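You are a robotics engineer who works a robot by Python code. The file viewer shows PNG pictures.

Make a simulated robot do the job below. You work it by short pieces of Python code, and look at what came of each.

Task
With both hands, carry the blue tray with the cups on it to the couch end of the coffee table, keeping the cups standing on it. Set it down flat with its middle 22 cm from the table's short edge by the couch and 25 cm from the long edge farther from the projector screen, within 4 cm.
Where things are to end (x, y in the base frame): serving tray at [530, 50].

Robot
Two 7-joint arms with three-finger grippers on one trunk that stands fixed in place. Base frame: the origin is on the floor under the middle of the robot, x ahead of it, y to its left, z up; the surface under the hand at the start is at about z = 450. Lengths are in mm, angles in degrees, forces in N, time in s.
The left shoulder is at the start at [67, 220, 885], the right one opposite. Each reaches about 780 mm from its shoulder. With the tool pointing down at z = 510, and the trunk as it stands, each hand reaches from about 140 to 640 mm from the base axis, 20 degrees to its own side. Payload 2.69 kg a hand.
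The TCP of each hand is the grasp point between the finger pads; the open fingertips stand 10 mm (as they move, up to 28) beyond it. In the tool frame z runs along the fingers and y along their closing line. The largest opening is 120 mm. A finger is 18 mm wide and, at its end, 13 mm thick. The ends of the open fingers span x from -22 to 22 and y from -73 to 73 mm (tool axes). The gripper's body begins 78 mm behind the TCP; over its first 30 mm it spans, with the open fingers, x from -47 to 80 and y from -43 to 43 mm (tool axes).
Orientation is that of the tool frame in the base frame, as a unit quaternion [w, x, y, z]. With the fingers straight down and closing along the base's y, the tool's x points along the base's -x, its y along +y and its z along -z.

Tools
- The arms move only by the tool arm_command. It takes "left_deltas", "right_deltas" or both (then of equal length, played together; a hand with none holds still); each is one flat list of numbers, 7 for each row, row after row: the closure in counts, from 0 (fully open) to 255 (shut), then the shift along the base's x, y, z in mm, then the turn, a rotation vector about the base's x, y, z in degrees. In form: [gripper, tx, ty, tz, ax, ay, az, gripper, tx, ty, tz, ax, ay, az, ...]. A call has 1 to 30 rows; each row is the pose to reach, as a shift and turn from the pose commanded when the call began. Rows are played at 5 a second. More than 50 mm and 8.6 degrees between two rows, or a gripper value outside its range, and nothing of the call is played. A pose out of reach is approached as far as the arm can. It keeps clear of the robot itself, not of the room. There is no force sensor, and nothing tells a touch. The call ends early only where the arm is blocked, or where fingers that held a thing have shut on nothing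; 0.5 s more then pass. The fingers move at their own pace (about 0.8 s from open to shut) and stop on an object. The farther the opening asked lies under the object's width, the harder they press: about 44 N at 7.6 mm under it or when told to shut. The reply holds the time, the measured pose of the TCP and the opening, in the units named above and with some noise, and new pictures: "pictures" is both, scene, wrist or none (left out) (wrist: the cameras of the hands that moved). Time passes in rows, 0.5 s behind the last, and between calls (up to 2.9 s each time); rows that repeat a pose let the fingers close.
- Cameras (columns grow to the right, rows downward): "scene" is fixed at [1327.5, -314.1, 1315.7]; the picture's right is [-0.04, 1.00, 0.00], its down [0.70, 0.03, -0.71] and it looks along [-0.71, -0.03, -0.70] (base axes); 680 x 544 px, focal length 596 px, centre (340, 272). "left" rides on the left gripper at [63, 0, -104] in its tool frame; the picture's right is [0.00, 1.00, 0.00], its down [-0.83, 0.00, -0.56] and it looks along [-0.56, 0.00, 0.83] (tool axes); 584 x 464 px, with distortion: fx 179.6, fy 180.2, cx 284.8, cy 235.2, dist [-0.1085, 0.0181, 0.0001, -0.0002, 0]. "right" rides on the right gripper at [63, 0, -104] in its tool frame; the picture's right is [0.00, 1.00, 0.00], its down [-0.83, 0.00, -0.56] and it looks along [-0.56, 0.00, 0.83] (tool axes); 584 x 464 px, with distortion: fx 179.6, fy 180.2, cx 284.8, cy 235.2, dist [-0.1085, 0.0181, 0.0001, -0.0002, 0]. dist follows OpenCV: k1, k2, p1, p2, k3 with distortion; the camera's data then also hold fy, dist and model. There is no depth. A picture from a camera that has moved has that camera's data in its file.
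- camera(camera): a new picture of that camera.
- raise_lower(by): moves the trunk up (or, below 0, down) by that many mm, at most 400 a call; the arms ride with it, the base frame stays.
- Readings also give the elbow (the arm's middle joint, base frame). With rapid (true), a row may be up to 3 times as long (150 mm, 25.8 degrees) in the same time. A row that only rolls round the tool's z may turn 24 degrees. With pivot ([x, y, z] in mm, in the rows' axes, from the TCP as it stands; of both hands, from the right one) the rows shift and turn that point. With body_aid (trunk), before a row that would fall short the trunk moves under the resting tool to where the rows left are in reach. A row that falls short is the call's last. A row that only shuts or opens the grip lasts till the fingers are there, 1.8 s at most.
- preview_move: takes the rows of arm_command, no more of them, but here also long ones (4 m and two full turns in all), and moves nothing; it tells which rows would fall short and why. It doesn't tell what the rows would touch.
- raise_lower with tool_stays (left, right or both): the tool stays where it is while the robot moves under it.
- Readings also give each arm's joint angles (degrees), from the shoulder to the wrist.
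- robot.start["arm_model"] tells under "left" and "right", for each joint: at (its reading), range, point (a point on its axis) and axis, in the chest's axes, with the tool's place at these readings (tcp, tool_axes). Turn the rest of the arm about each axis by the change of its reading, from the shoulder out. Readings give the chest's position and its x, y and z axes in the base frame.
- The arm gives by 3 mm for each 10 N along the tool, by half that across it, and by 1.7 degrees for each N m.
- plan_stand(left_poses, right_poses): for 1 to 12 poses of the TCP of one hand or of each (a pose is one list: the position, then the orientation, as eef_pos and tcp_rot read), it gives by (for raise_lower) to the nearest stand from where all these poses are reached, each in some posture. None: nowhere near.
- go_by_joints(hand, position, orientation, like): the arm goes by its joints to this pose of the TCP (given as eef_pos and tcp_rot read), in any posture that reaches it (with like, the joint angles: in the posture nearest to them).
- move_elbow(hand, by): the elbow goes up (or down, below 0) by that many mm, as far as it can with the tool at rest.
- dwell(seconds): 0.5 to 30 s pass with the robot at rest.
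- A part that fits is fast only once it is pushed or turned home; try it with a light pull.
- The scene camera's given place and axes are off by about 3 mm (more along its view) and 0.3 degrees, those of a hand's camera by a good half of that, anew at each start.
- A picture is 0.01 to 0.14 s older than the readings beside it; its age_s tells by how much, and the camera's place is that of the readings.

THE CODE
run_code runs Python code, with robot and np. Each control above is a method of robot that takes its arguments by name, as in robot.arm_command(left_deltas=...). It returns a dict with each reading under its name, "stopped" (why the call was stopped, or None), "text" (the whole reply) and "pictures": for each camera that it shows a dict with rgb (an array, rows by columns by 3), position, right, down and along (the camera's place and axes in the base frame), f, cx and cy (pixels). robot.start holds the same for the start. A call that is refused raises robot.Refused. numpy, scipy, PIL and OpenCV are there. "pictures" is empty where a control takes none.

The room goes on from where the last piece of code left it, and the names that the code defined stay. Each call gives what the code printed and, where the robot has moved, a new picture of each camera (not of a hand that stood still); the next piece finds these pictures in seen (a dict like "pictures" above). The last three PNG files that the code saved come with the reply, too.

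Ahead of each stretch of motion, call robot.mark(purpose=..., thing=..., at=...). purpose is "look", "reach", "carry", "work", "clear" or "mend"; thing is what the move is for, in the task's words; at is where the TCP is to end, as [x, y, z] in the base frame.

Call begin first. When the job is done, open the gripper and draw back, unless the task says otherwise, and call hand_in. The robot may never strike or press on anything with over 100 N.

Request:
begin()

```text
The code runs in /workdir/runs/start0.
clock: 0.0
left_eef_pos: [465.7, 51.1, 754.8]
left_tcp_rot: [0.001, -0.001, 1.0, 0.0]
left_finger_gap: 120.0
left_joint angles: [169.6, 4.2, 40.8, 88.1, -34.0, -62.0, 47.3]
left_elbow: [285.9, 221.1, 1081.3]
right_eef_pos: [498.6, -293.8, 680.8]
right_tcp_rot: [0.0, -0.001, 1.0, 0.0]
right_finger_gap: 119.9
right_joint angles: [168.6, 5.2, -8.7, 89.4, 3.5, -45.5, -12.3]
right_elbow: [291.4, -249.7, 1069.3]
trunk travel left (down, up): [-255.0, 183.0]
chest position: [50.2, 0.3, 897.5]
chest axes: [[0.8323, -0.0002, -0.5543], [0.0002, 1.0, 0.0], [0.5543, -0.0001, 0.8323]]
at 0 s; pictures: scene, right, left
```

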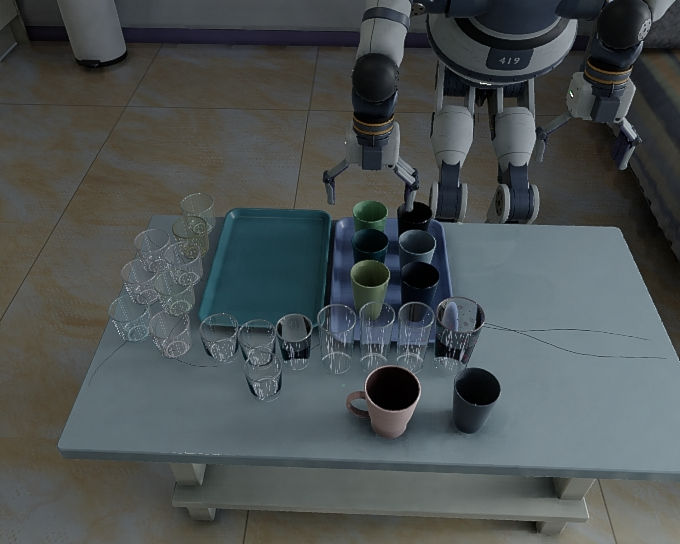

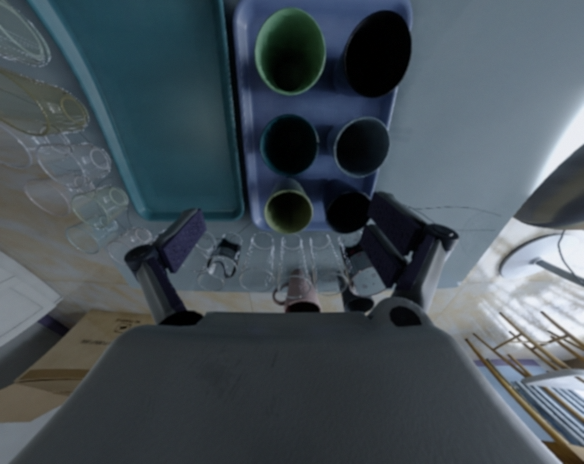

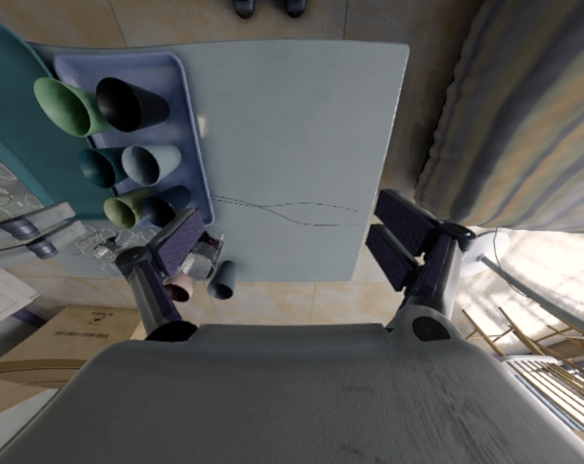

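```python
import cv2, json
from PIL import Image
S=robot.start
print(S.keys())
for k,v in S.items():
    if k not in('pictures',): print(k,v)
for k,p in S['pictures'].items():
    print(k,{a:b for a,b in p.items() if a!='rgb'})
def up(img,box,s,name,gain=1.0):
    x0,y0,x1,y1=box
    c=img[y0:y1,x0:x1].astype(np.float32)
    c=255*(c/255)**(1/gain)
    c=cv2.resize(c,None,fx=s,fy=s,interpolation=cv2.INTER_CUBIC)
    Image.fromarray(np.clip(c,0,255).astype(np.uint8)).save(name)
up(S['pictures']['scene']['rgb'],(280,170,520,400),5,'a.png',1.5)
up(S['pictures']['right']['rgb'],(180,0,460,300),4,'b.png',1.6)
up(S['pictures']['left']['rgb'],(0,20,280,320),4,'c.png',1.4)
```

```text
dict_keys(['stopped', 'text', 'clock', 'left_eef_pos', 'left_tcp_rot', 'left_finger_gap', 'left_joint angles', 'left_elbow', 'right_eef_pos', 'right_tcp_rot', 'right_finger_gap', 'right_joint angles', 'right_elbow', 'trunk travel left (down, up)', 'chest position', 'chest axes', 'pictures', 'arm_model'])
stopped None
text clock: 0.0
left_eef_pos: [465.7, 51.1, 754.8]
left_tcp_rot: [0.001, -0.001, 1.0, 0.0]
left_finger_gap: 120.0
left_joint angles: [169.6, 4.2, 40.8, 88.1, -34.0, -62.0, 47.3]
left_elbow: [285.9, 221.1, 1081.3]
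right_eef_pos: [498.6, -293.8, 680.8]
right_tcp_rot: [0.0, -0.001, 1.0, 0.0]
right_finger_gap: 119.9
right_joint angles: [168.6, 5.2, -8.7, 89.4, 3.5, -45.5, -12.3]
right_elbow: [291.4, -249.7, 1069.3]
trunk travel left (down, up): [-255.0, 183.0]
chest position: [50.2, 0.3, 897.5]
chest axes: [[0.8323, -0.0002, -0.5543], [0.0002, 1.0, 0.0], [0.5543, -0.0001, 0.8323]]
clock 0.0
left_eef_pos [465.7, 51.1, 754.8]
left_tcp_rot [0.001, -0.001, 1.0, 0.0]
left_finger_gap 120.0
left_joint angles [169.6, 4.2, 40.8, 88.1, -34.0, -62.0, 47.3]
left_elbow [285.9, 221.1, 1081.3]
right_eef_pos [498.6, -293.8, 680.8]
right_tcp_rot [0.0, -0.001, 1.0, 0.0]
right_finger_gap 119.9
right_joint angles [168.6, 5.2, -8.7, 89.4, 3.5, -45.5, -12.3]
right_elbow [291.4, -249.7, 1069.3]
trunk travel left (down, up) [-255.0, 183.0]
chest position [50.2, 0.3, 897.5]
chest axes [[0.8323, -0.0002, -0.5543], [0.0002, 1.0, 0.0], [0.5543, -0.0001, 0.8323]]
arm_model {'left': {'at': [169.6, 4.2, 40.82, 88.08, -34.05, -62.04, 47.26], 'range': [[-66.0, 170.0], [-23.0, 147.0], [-147.0, 147.0], [2.0, 144.0], [-164.0, 164.0], [-115.0, 115.0], [-172.0, 172.0]], 'point': [[20.0, 154.2, 0.0], [20.0, 220.2, 0.0], [35.7, 226.6, 85.7], [93.8, 223.1, 283.1], [163.4, 169.9, 306.1], [302.1, 51.3, 295.7], [332.6, 51.3, 250.0]], 'axis': [[0.0, -1.0, 0.0], [-0.9836, 0.0, 0.1806], [-0.1801, -0.0732, -0.9809], [0.6329, 0.7547, -0.1725], [-0.7586, 0.6491, 0.0567], [-0.6111, -0.6785, -0.4076], [-0.5554, 0.0006, 0.8316]], 'slides': [False, False, False, False, False, False, False], 'tcp': [424.5, 51.2, 112.4], 'tool_axes': [[-0.8316, 0.0001, -0.5554], [0.0004, 1.0, -0.0004], [0.5554, -0.0006, -0.8316]]}, 'right': {'at': [168.64, 5.18, -8.71, 89.35, 3.55, -45.49, -12.27], 'range': [[-66.0, 170.0], [-23.0, 147.0], [-147.0, 147.0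], [2.0, 144.0], [-164.0, 164.0], [-115.0, 115.0], [-172.0, 172.0]], 'point': [[20.0, -154.2, 0.0], [20.0, -220.2, 0.0], [37.1, -228.1, 85.3], [104.5, -250.8, 278.4], [193.0, -266.3, 289.2], [370.1, -294.1, 253.2], [400.6, -294.1, 207.4]], 'axis': [[0.0, -1.0, 0.0], [0.9804, 0.0, -0.197], [0.1962, -0.0902, 0.9764], [0.1661, 0.9844, 0.0576], [0.9686, -0.1519, -0.1971], [-0.1772, -0.9771, -0.1181], [0.5545, 0.0, -0.8322]], 'slides': [False, False, False, False, False, False, False], 'tcp': [492.3, -294.1, 69.8], 'tool_axes': [[-0.8322, 0.0004, -0.5545], [0.0003, 1.0, 0.0002], [0.5545, 0.0, -0.8322]]}}
scene {'position': array([1327.5, -314.1, 1315.7]), 'right': array([-0.0388,  0.9992,  0.    ]), 'down': array([ 0.7027,  0.0273, -0.7109]), 'along': array([-0.7104, -0.0276, -0.7033]), 'f': 596.5, 'cx': 340.0, 'cy': 272.0, 'age_s': 0.017}
right {'position': array([ 435. , -293.8,  784.5]), 'right': array([-4.3e-03,  1.0e+00, -7.0e-04]), 'down': array([0.8305, 0.004 , 0.557 ]), 'along': array([ 0.557 ,  0.0018, -0.8305]), 'f': 179.6, 'cx': 284.8, 'cy': 235.2, 'fy': 180.2, 'dist': array([-1.085e-01,  1.810e-02,  1.000e-04, -2.000e-04,  0.000e+00]), 'model': 'radial', 'age_s': 0.041}
left {'position': array([402.7,  51.7, 859. ]), 'right': array([5.3e-03, 1.0e+00, 2.0e-04]), 'down': array([ 0.8312, -0.0046,  0.5559]), 'along': array([ 0.5559, -0.0028, -0.8312]), 'f': 179.6, 'cx': 284.8, 'cy': 235.2, 'fy': 180.2, 'dist': array([-1.085e-01,  1.810e-02,  1.000e-04, -2.000e-04,  0.000e+00]), 'model': 'radial', 'age_s': 0.044}
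at 0 s; pictures: a.png, b.png, c.png
```

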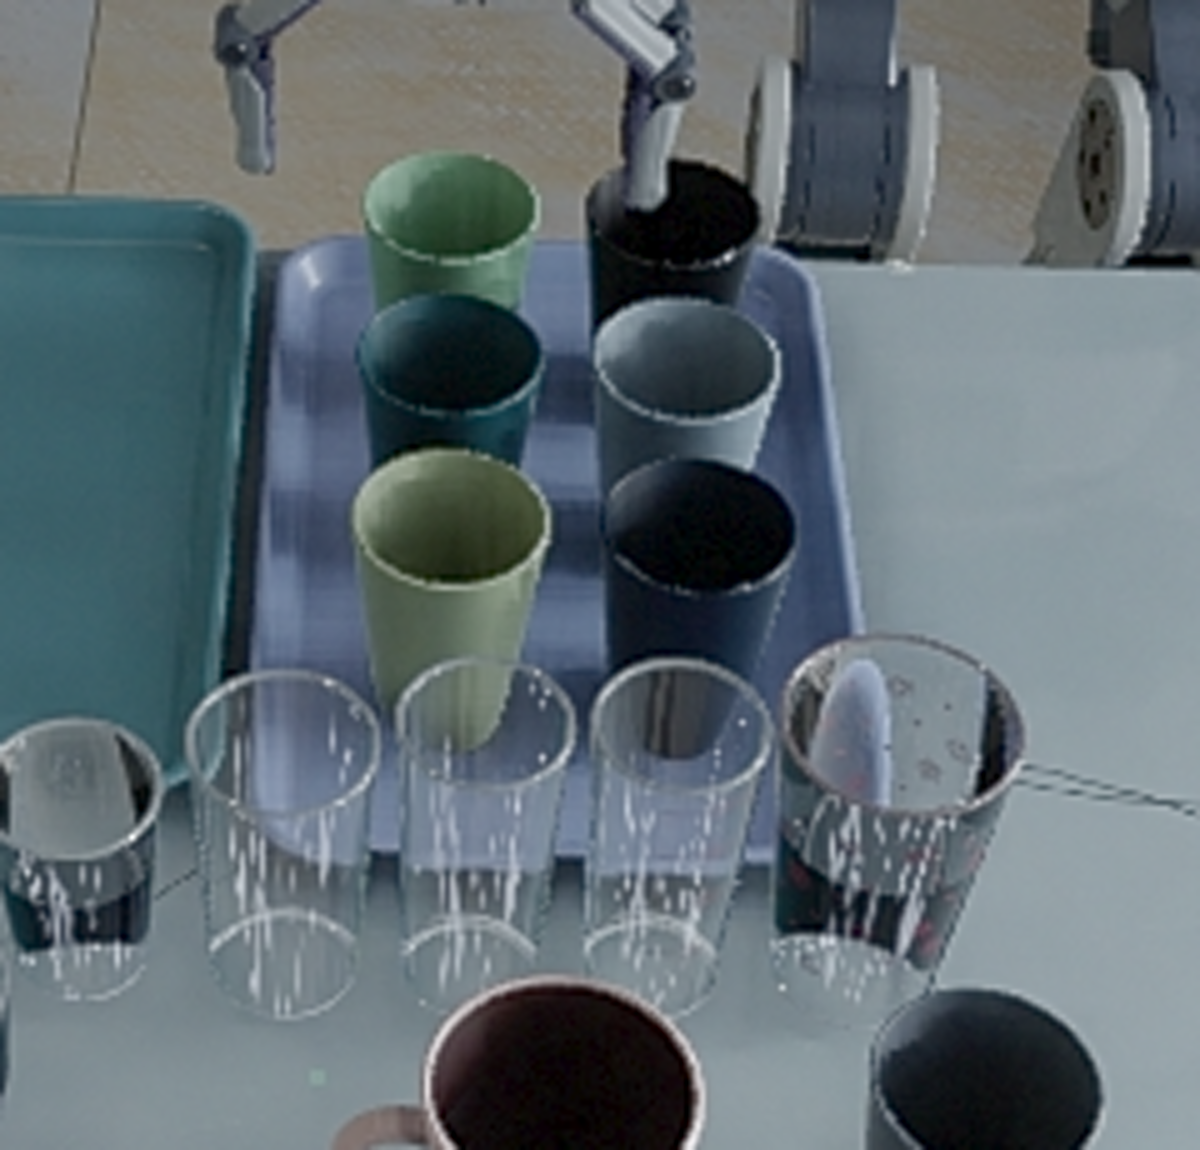

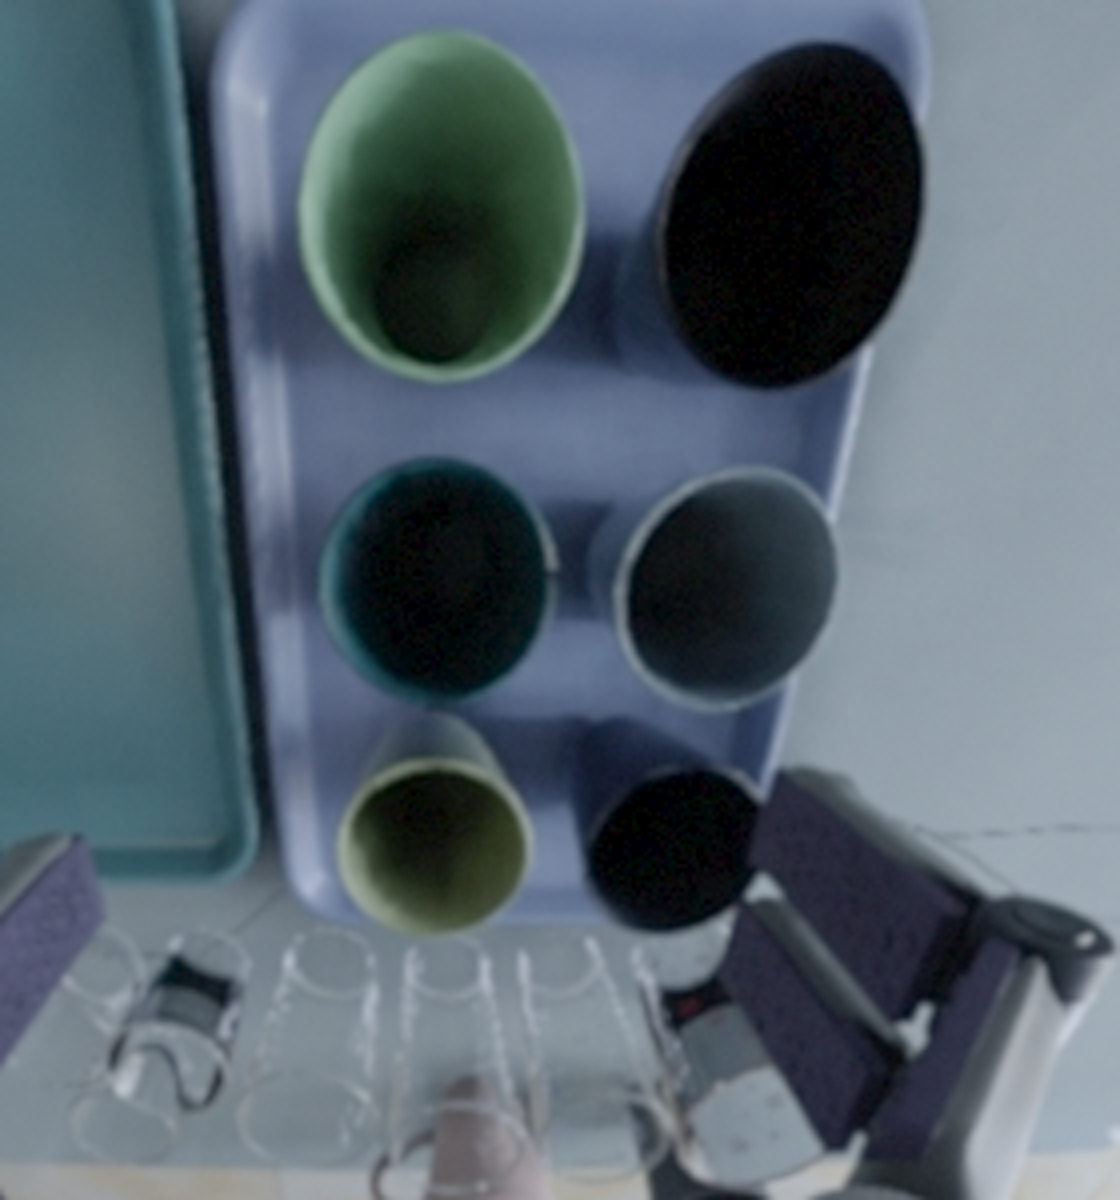

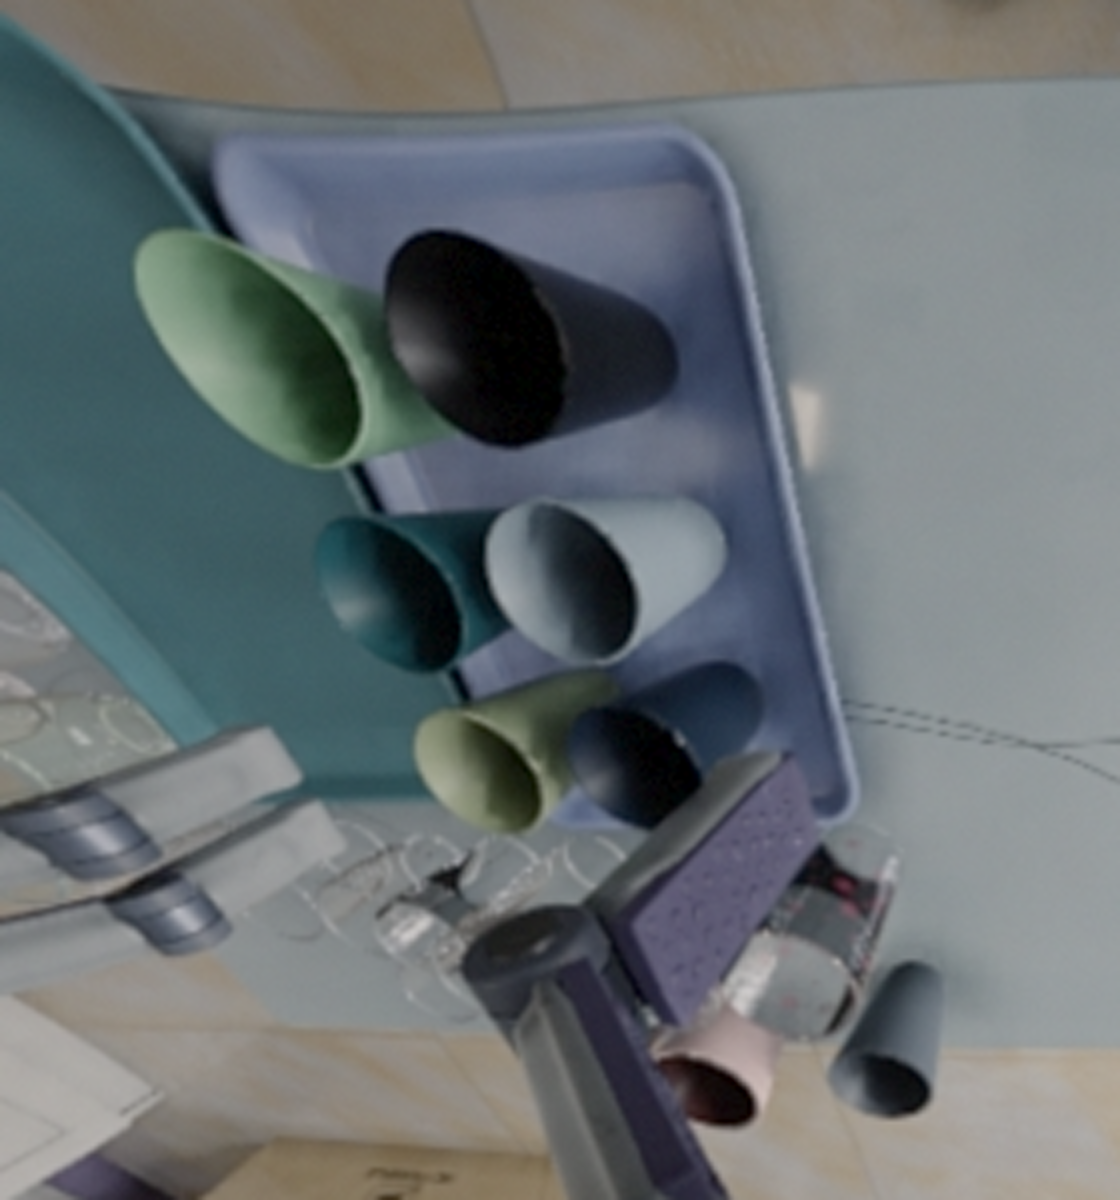

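```python
from scipy.spatial.transform import Rotation as R
def proj(p,X):
    X=np.asarray(X,float); d=X-np.array(p['position'])
    x=d@np.array(p['right']); y=d@np.array(p['down']); z=d@np.array(p['along'])
    z=np.where(z<1e-3,1e-3,z)
    a=x/z;b=y/z
    if 'dist' in p:
        k1,k2,p1,p2,k3=p['dist']; r2=a*a+b*b
        g=1+k1*r2+k2*r2**2+k3*r2**3
        a,b=a*g+2*p1*a*b+p2*(r2+2*a*a), b*g+p1*(r2+2*b*b)+2*p2*a*b
    return np.stack([p['cx']+p['f']*a,p['cy']+p.get('fy',p['f'])*b],-1)
def ray(p,uv):
    uv=np.array(uv,float)
    ad=(uv[0]-p['cx'])/p['f']; bd=(uv[1]-p['cy'])/p.get('fy',p['f'])
    a,b=ad,bd
    if 'dist' in p:
        from scipy.optimize import least_squares
        k1,k2,p1,p2,k3=p['dist']
        def f(v):
            a,b=v;r2=a*a+b*b;g=1+k1*r2+k2*r2**2
            return [a*g+2*p1*a*b+p2*(r2+2*a*a)-ad, b*g+p1*(r2+2*b*b)+2*p2*a*b-bd]
        a,b=least_squares(f,[ad,bd]).x
    d=a*np.array(p['right'])+b*np.array(p['down'])+np.array(p['along'])
    return np.array(p['position'],float),d/np.linalg.norm(d)
def hit(p,uv,z):
    o,d=ray(p,uv); return o+d*(z-o[2])/d[2]
def tri(obs):
    A=np.zeros((3,3));b=np.zeros(3)
    for p,uv in obs:
        o,d=ray(p,uv);M=np.eye(3)-np.outer(d,d);A+=M;b+=M@o
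    X=np.linalg.solve(A,b)
    return X,[np.round(proj(p,X)-uv,1) for p,uv in obs]
def ortho(p,z,xr,yr,s=2,gam=1.4,grid=50):
    # picture: up = +x, left = +y
    xs=np.arange(xr[1],xr[0],-1/s); ys=np.arange(yr[1],yr[0],-1/s)
    X=np.stack(list(np.meshgrid(xs,ys,indexing='ij'))+[np.full((len(xs),len(ys)),z)],-1)
    uv=proj(p,X).astype(np.float32)
    im=cv2.remap(p['rgb'],uv[...,0],uv[...,1],cv2.INTER_CUBIC)
    im=(255*(im/255.)**(1/gam)).astype(np.uint8).copy()
    for x in range(int(np.ceil(xr[0]/grid))*grid,xr[1],grid):
        r=int((xr[1]-x)*s); im[r:r+1,::4]=(255,255,0); cv2.putText(im,str(x),(2,r-2),0,0.45,(255,255,0),1)
    for y in range(int(np.ceil(yr[0]/grid))*grid,yr[1],grid):
        c=int((yr[1]-y)*s); im[::4,c:c+1]=(255,255,0); cv2.putText(im,str(y),(c+2,12),0,0.45,(255,255,0),1)
    return im
P0=S['pictures']
Image.fromarray(ortho(P0['scene'],450,(200,950),(-800,350),1)).save('a.png')
Image.fromarray(ortho(P0['left'],450,(200,950),(-800,350),1)).save('b.png')
Image.fromarray(ortho(P0['right'],450,(200,950),(-800,350),1)).save('c.png')
```

```text
at 0 s; pictures: a.png, b.png, c.png
```

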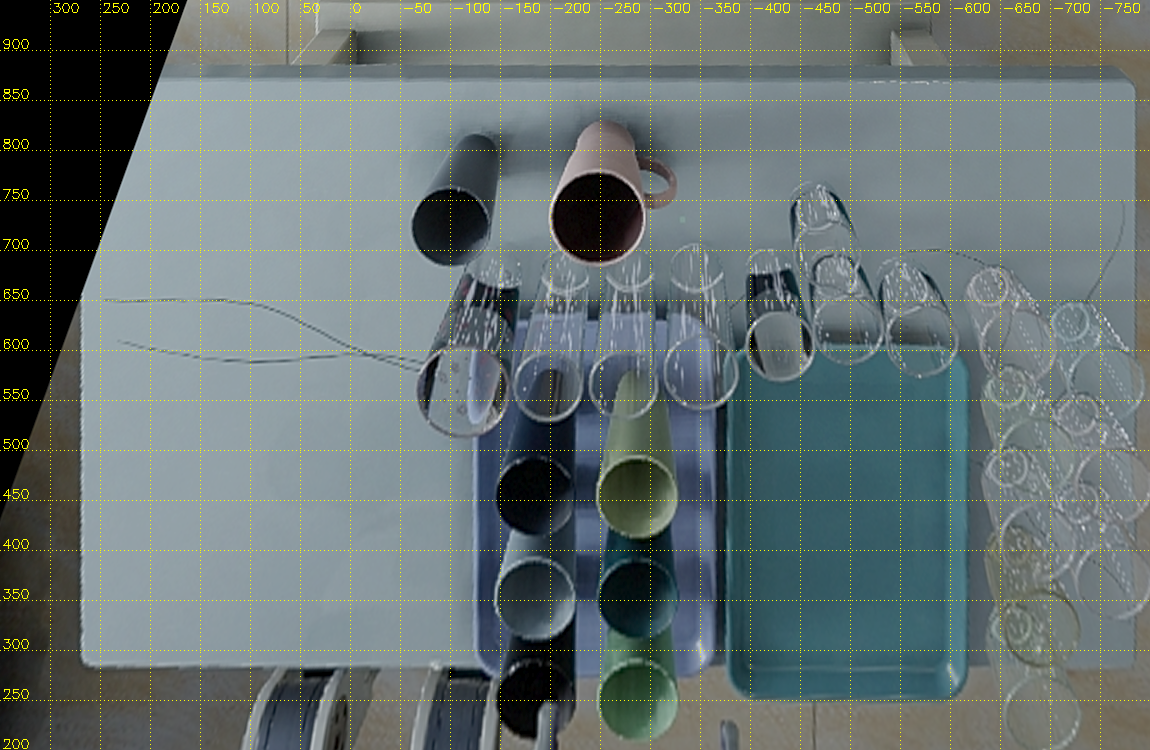

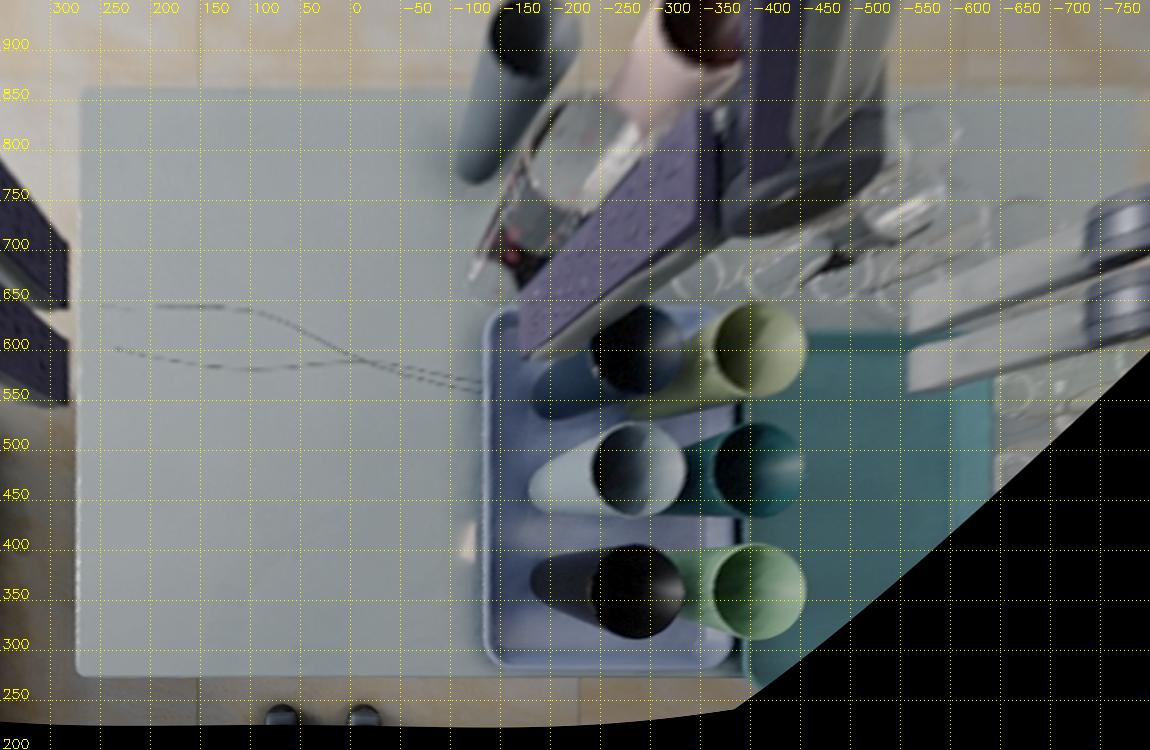

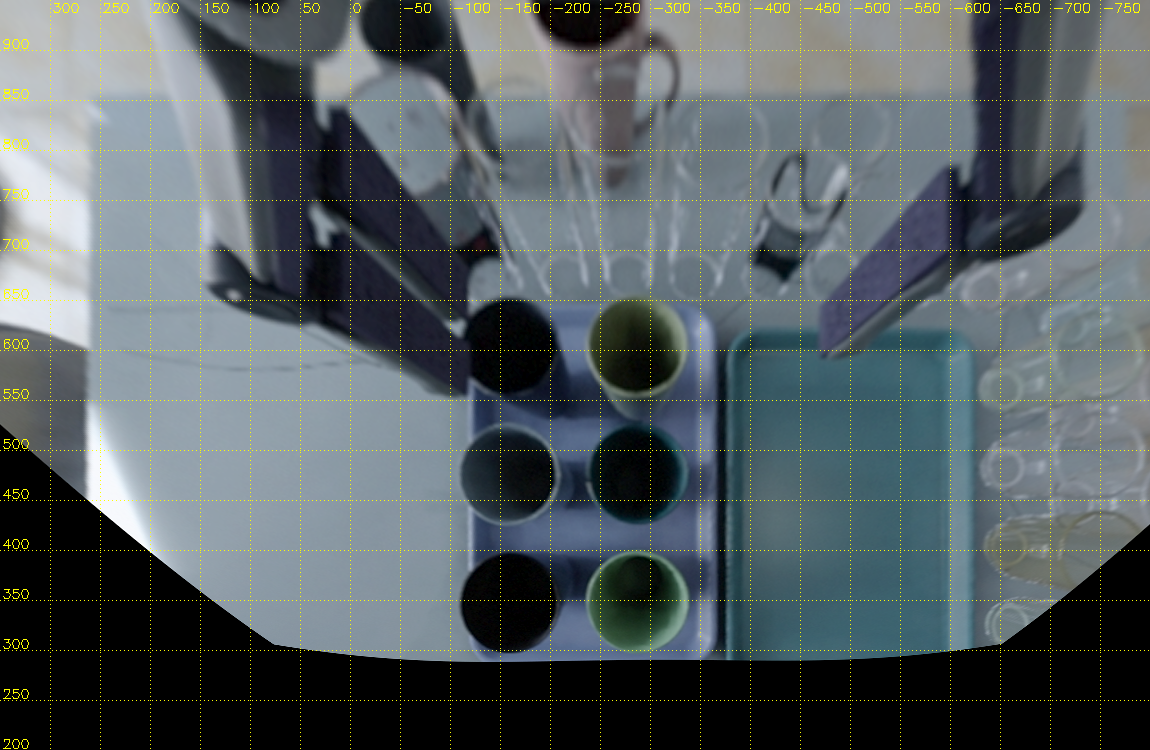

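```python
# average several still frames to reduce grain
def avg(cam,n=6):
    ps=[robot.camera(camera=cam)['pictures'][cam] for _ in range(n)]
    p=dict(ps[0]); p['rgb']=np.mean([q['rgb'].astype(float) for q in ps],0).round().astype(np.uint8)
    for k in('position','right','down','along'): p[k]=np.mean([q[k] for q in ps],0)
    return p
A0={c:avg(c,4) for c in('scene','left','right')}
for c,n in zip(('scene','left','right'),'abc'):
    print({k:np.round(A0[c][k],4) for k in('position','right','down','along')})
    Image.fromarray(ortho(A0[c],470,(250,720),(-450,-80),2.5,1.6)).save(n+'.png')
```

```text
{'position': array([1327.5, -314.1, 1315.7]), 'right': array([-0.0388,  0.9992,  0.    ]), 'down': array([ 0.7027,  0.0273, -0.7109]), 'along': array([-0.7104, -0.0276, -0.7033])}
{'position': array([402.7,  51.7, 859. ]), 'right': array([5.3e-03, 1.0e+00, 2.0e-04]), 'down': array([ 0.8312, -0.0046,  0.5559]), 'along': array([ 0.5559, -0.0028, -0.8312])}
{'position': array([ 435. , -293.8,  784.5]), 'right': array([-4.3e-03,  1.0e+00, -7.0e-04]), 'down': array([0.8305, 0.004 , 0.557 ]), 'along': array([ 0.557 ,  0.0018, -0.8305])}
at 0 s; pictures: a.png, b.png, c.png
```

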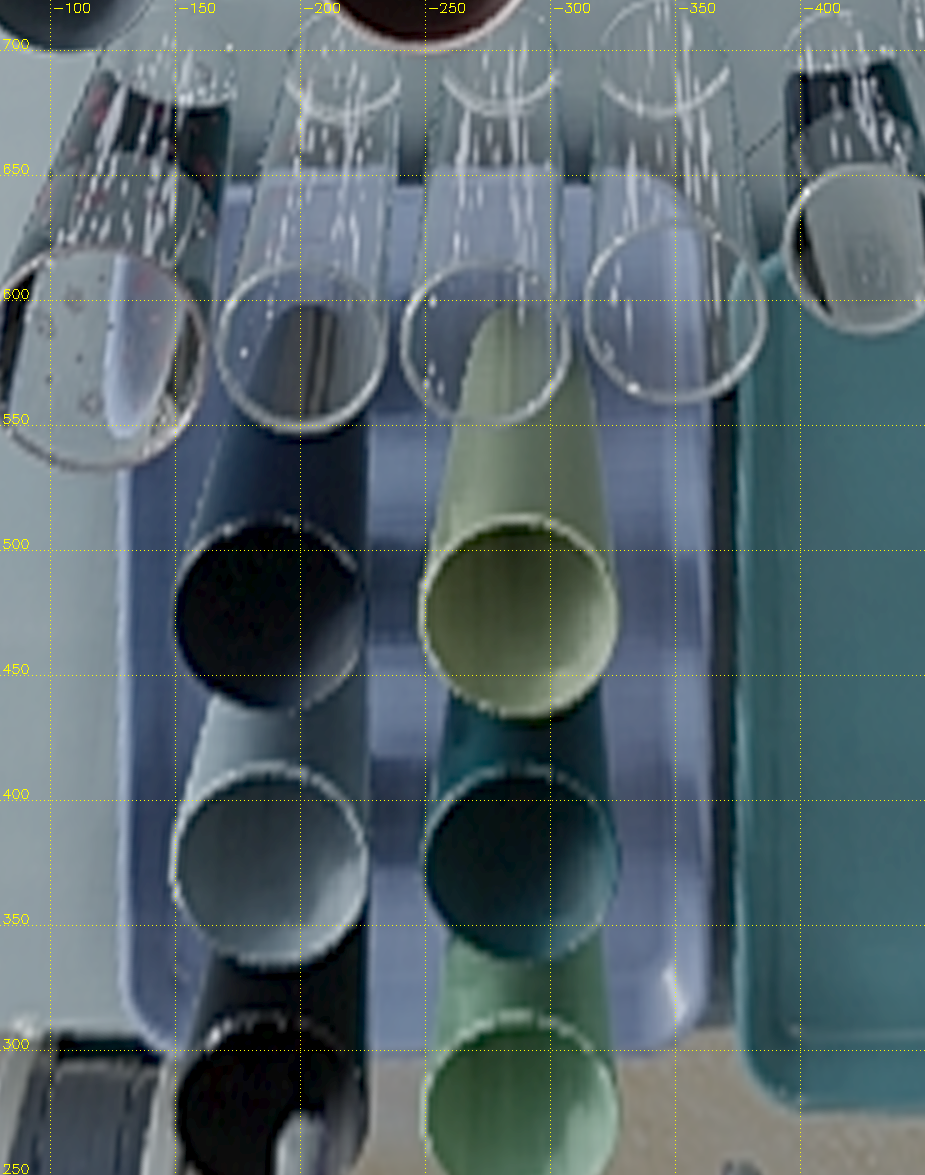

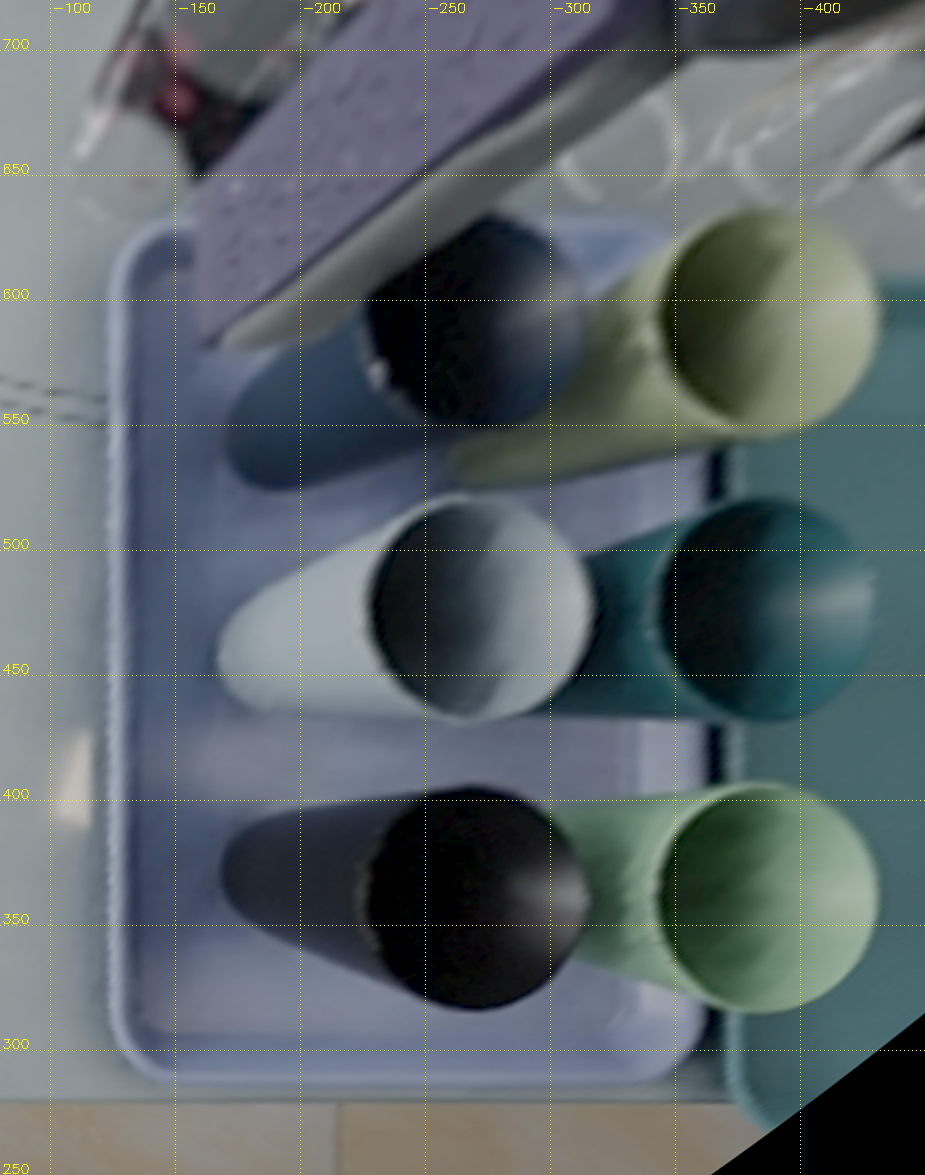

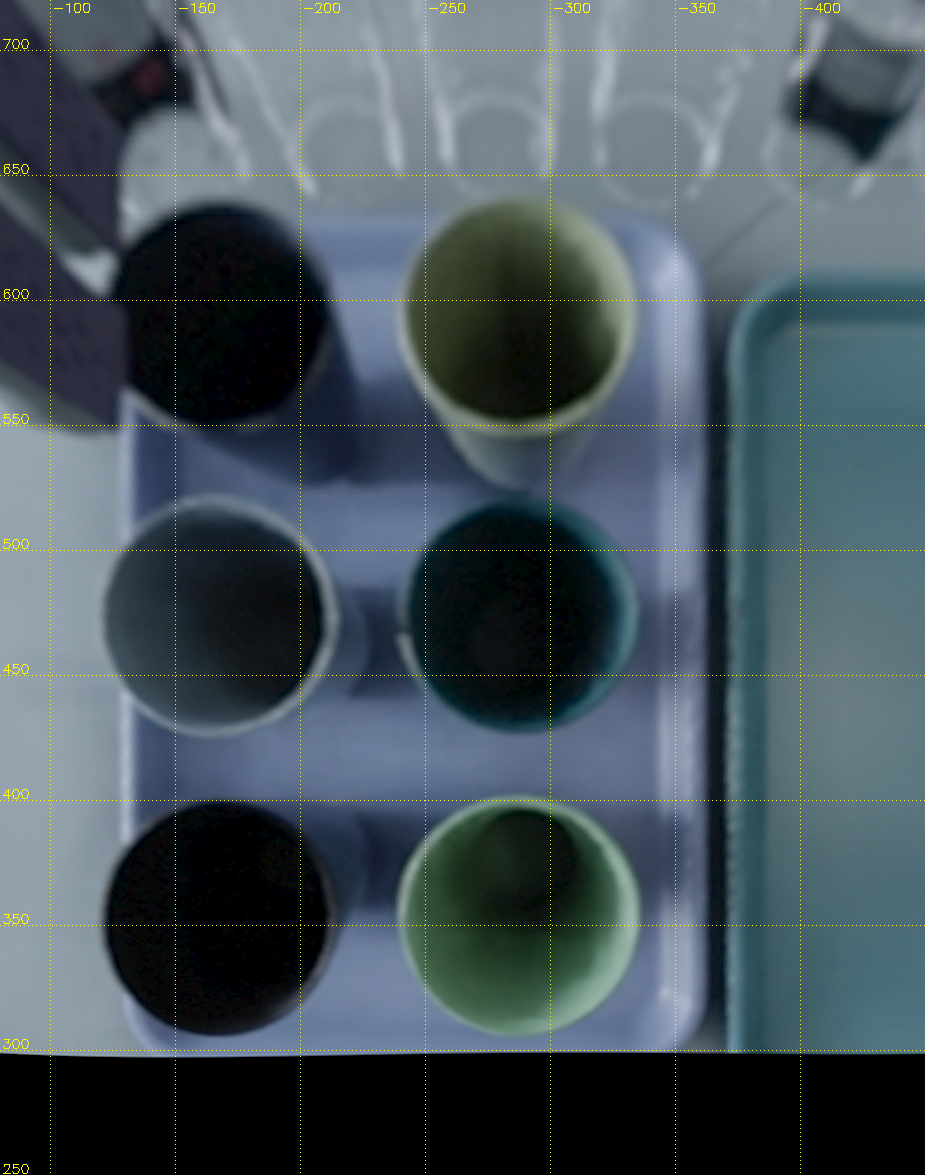

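```python
up(A0['scene']['rgb'],(305,70,435,220),7,'a.png',1.6)
up(A0['scene']['rgb'],(520,40,660,190),7,'b.png',1.6)
up(A0['left']['rgb'],(130,35,230,135),10,'c.png',1.2)
```

```text
at 0 s; pictures: a.png, b.png, c.png
```

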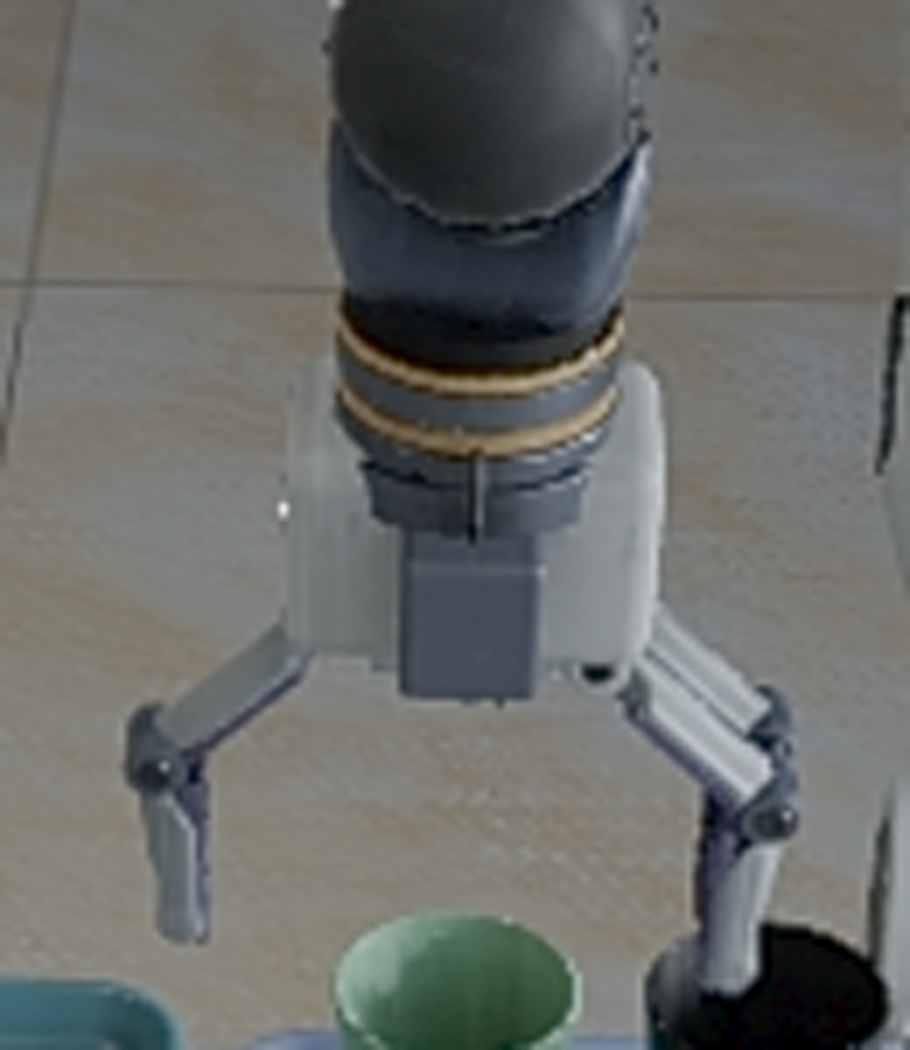

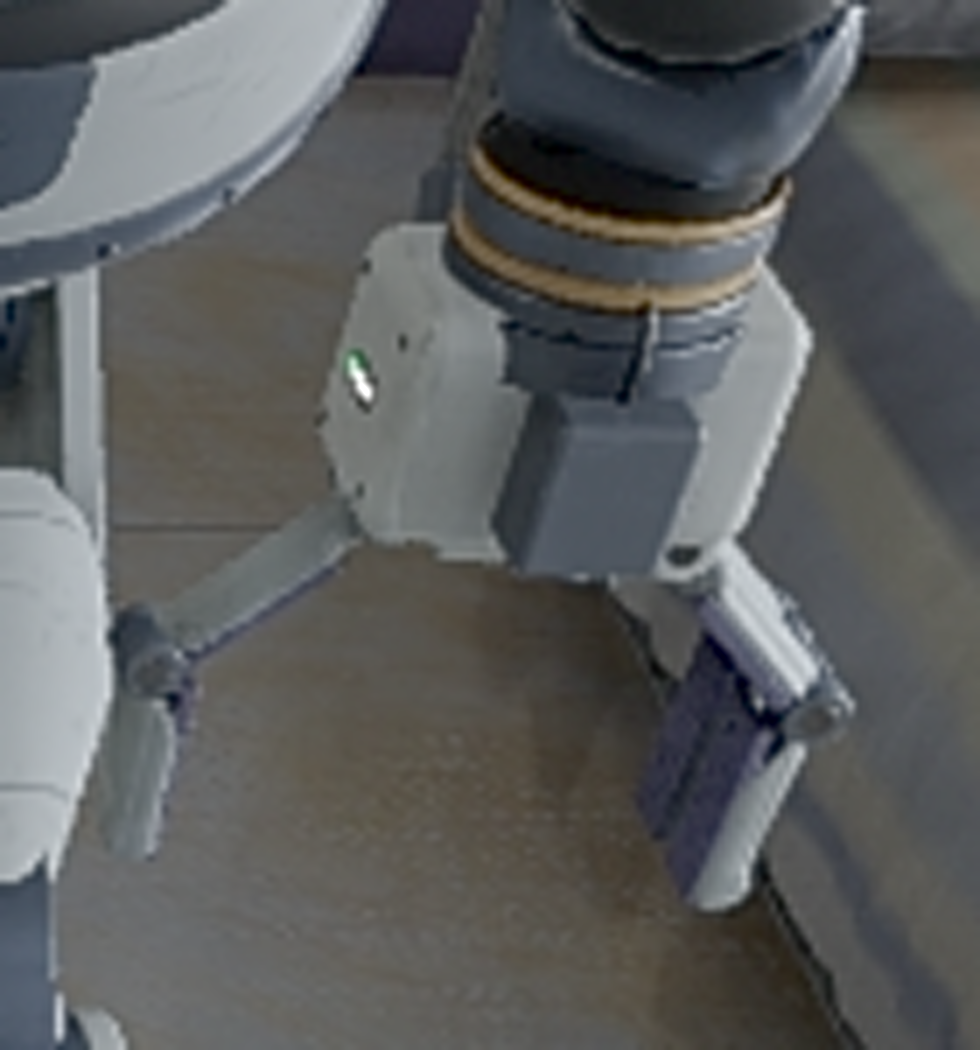

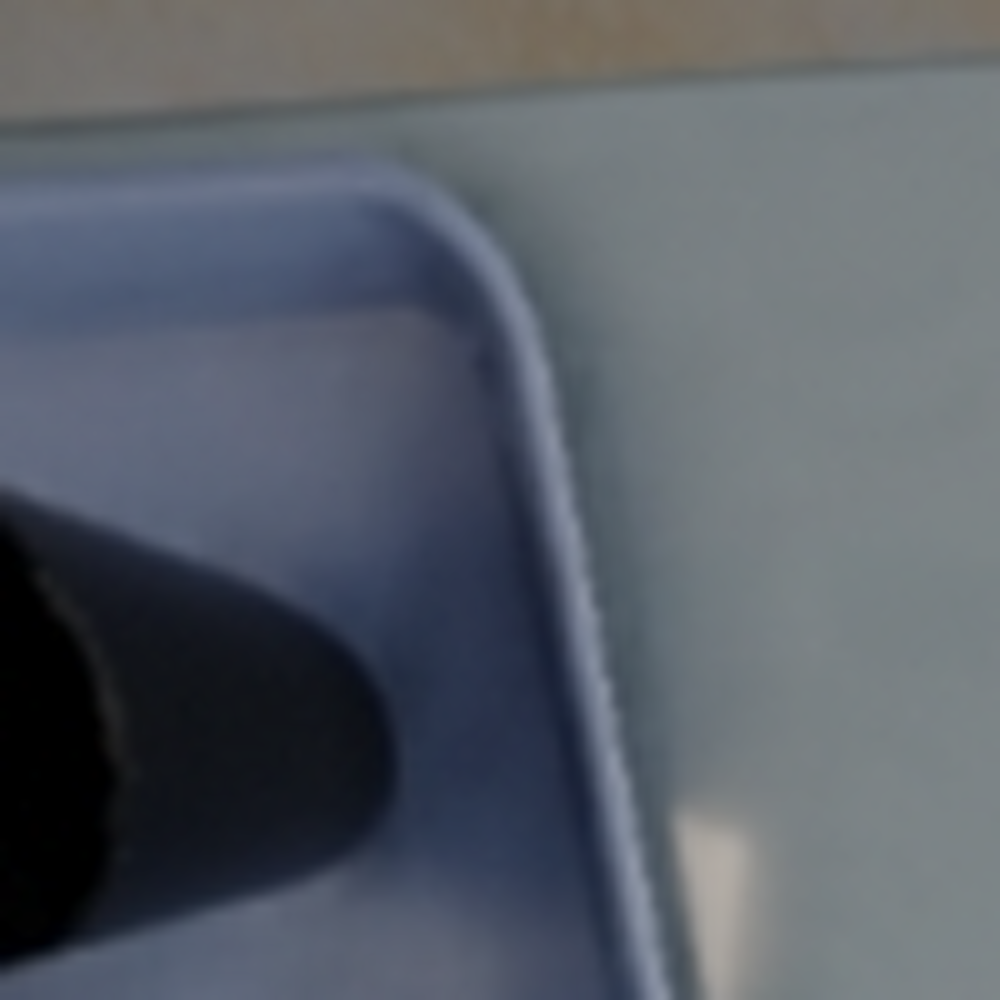

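```python
R0=R.from_matrix(np.array([[-1,0,0],[0,1,0],[0,0,-1]],float))
def Rt(a,yaw=0): return R.from_euler('z',yaw,degrees=True)*R.from_euler('x',a,degrees=True)*R0
def q2R(q): return R.from_quat([q[1],q[2],q[3],q[0]])
def R2q(r):
    q=r.as_quat(); return [q[3],q[0],q[1],q[2]]
cmd={h:dict(p=np.array(S[h+'_eef_pos'],float),r=R0,g=0) for h in('left','right')}
def rows(h,poses):
    out=[]
    for g,p,r in poses:
        out+=[float(g)]+list(map(float,np.array(p)-cmd[h]['p']))+list(map(float,(r*cmd[h]['r'].inv()).as_rotvec(degrees=True)))
    return out
def ease(n):
    t=np.arange(1,n+1)/n; return t*t*(3-2*t)
def line(h,p,r,g,n,via=None,gfrac=1.0):
    c=cmd[h]; rv=(r*c['r'].inv()).as_rotvec(); out=[]
    for i,s in enumerate(ease(n)):
        if via is None: q=c['p']+(np.array(p)-c['p'])*s
        else: q=(1-s)**2*c['p']+2*s*(1-s)*np.array(via)+s*s*np.array(p)
        out.append((round(c['g']+(g-c['g'])*min(1,(i+1)/n/gfrac)),q,R.from_rotvec(rv*s)*c['r']))
    return out
def play(L=None,Rr=None,pictures=None,preview=False):
    kw={}
    if L: kw['left_deltas']=rows('left',L)
    if Rr: kw['right_deltas']=rows('right',Rr)
    if preview: 
        r=robot.preview_move(**kw); print(r['text']); return r
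    if pictures: kw['pictures']=pictures
    r=robot.arm_command(**kw)
    for h,P in(('left',L),('right',Rr)):
        if P: cmd[h]=dict(g=P[-1][0],p=np.array(P[-1][1],float),r=P[-1][2])
    print(r['text']); print('stopped',r['stopped'])
    return r
TH=24
RL,RR=Rt(-TH),Rt(TH)
zL,zR=RL.apply([0,0,1]),RR.apply([0,0,1]); print(zL,zR)
gL=np.array([462,-135,458])-28*zL; gR=np.array([454,-324,458])-28*zR
preL=gL-45*zL; preR=gR-80*zR
print(gL,gR,preL,preR)
d=np.array([69,294,0]); sl=np.array([-8,30,0])
play([(204,preL,RL),(204,gL,RL),(255,gL+sl,RL),(255,gL+[-8,200,35],RL),(255,gL+d,RL)],[(204,preR,RR),(204,preR,RR),(255,gR,RR),(255,gR-sl+[-8,200,35],RR),(255,gR-sl+d,RR)],preview=True)
# table height from the crack crossing and the table corner
for z in (444,447,450):
    Image.fromarray(np.vstack([ortho(A0[c],z,(550,670),(-130,290),2.5,1.0) for c in('scene','left','right')])).save(f't{z}.png')
```

```text
[ 0.         -0.40673664 -0.91354546] [ 0.          0.40673664 -0.91354546]
[ 462.         -123.61137399  483.57927281] [ 454.         -335.38862601  483.57927281] [ 462.         -105.30822506  524.68881841] [ 454.         -367.92755745  556.66290943]
every row is in reach
at 0 s; pictures: scene, t444.png, t447.png, t450.png
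```

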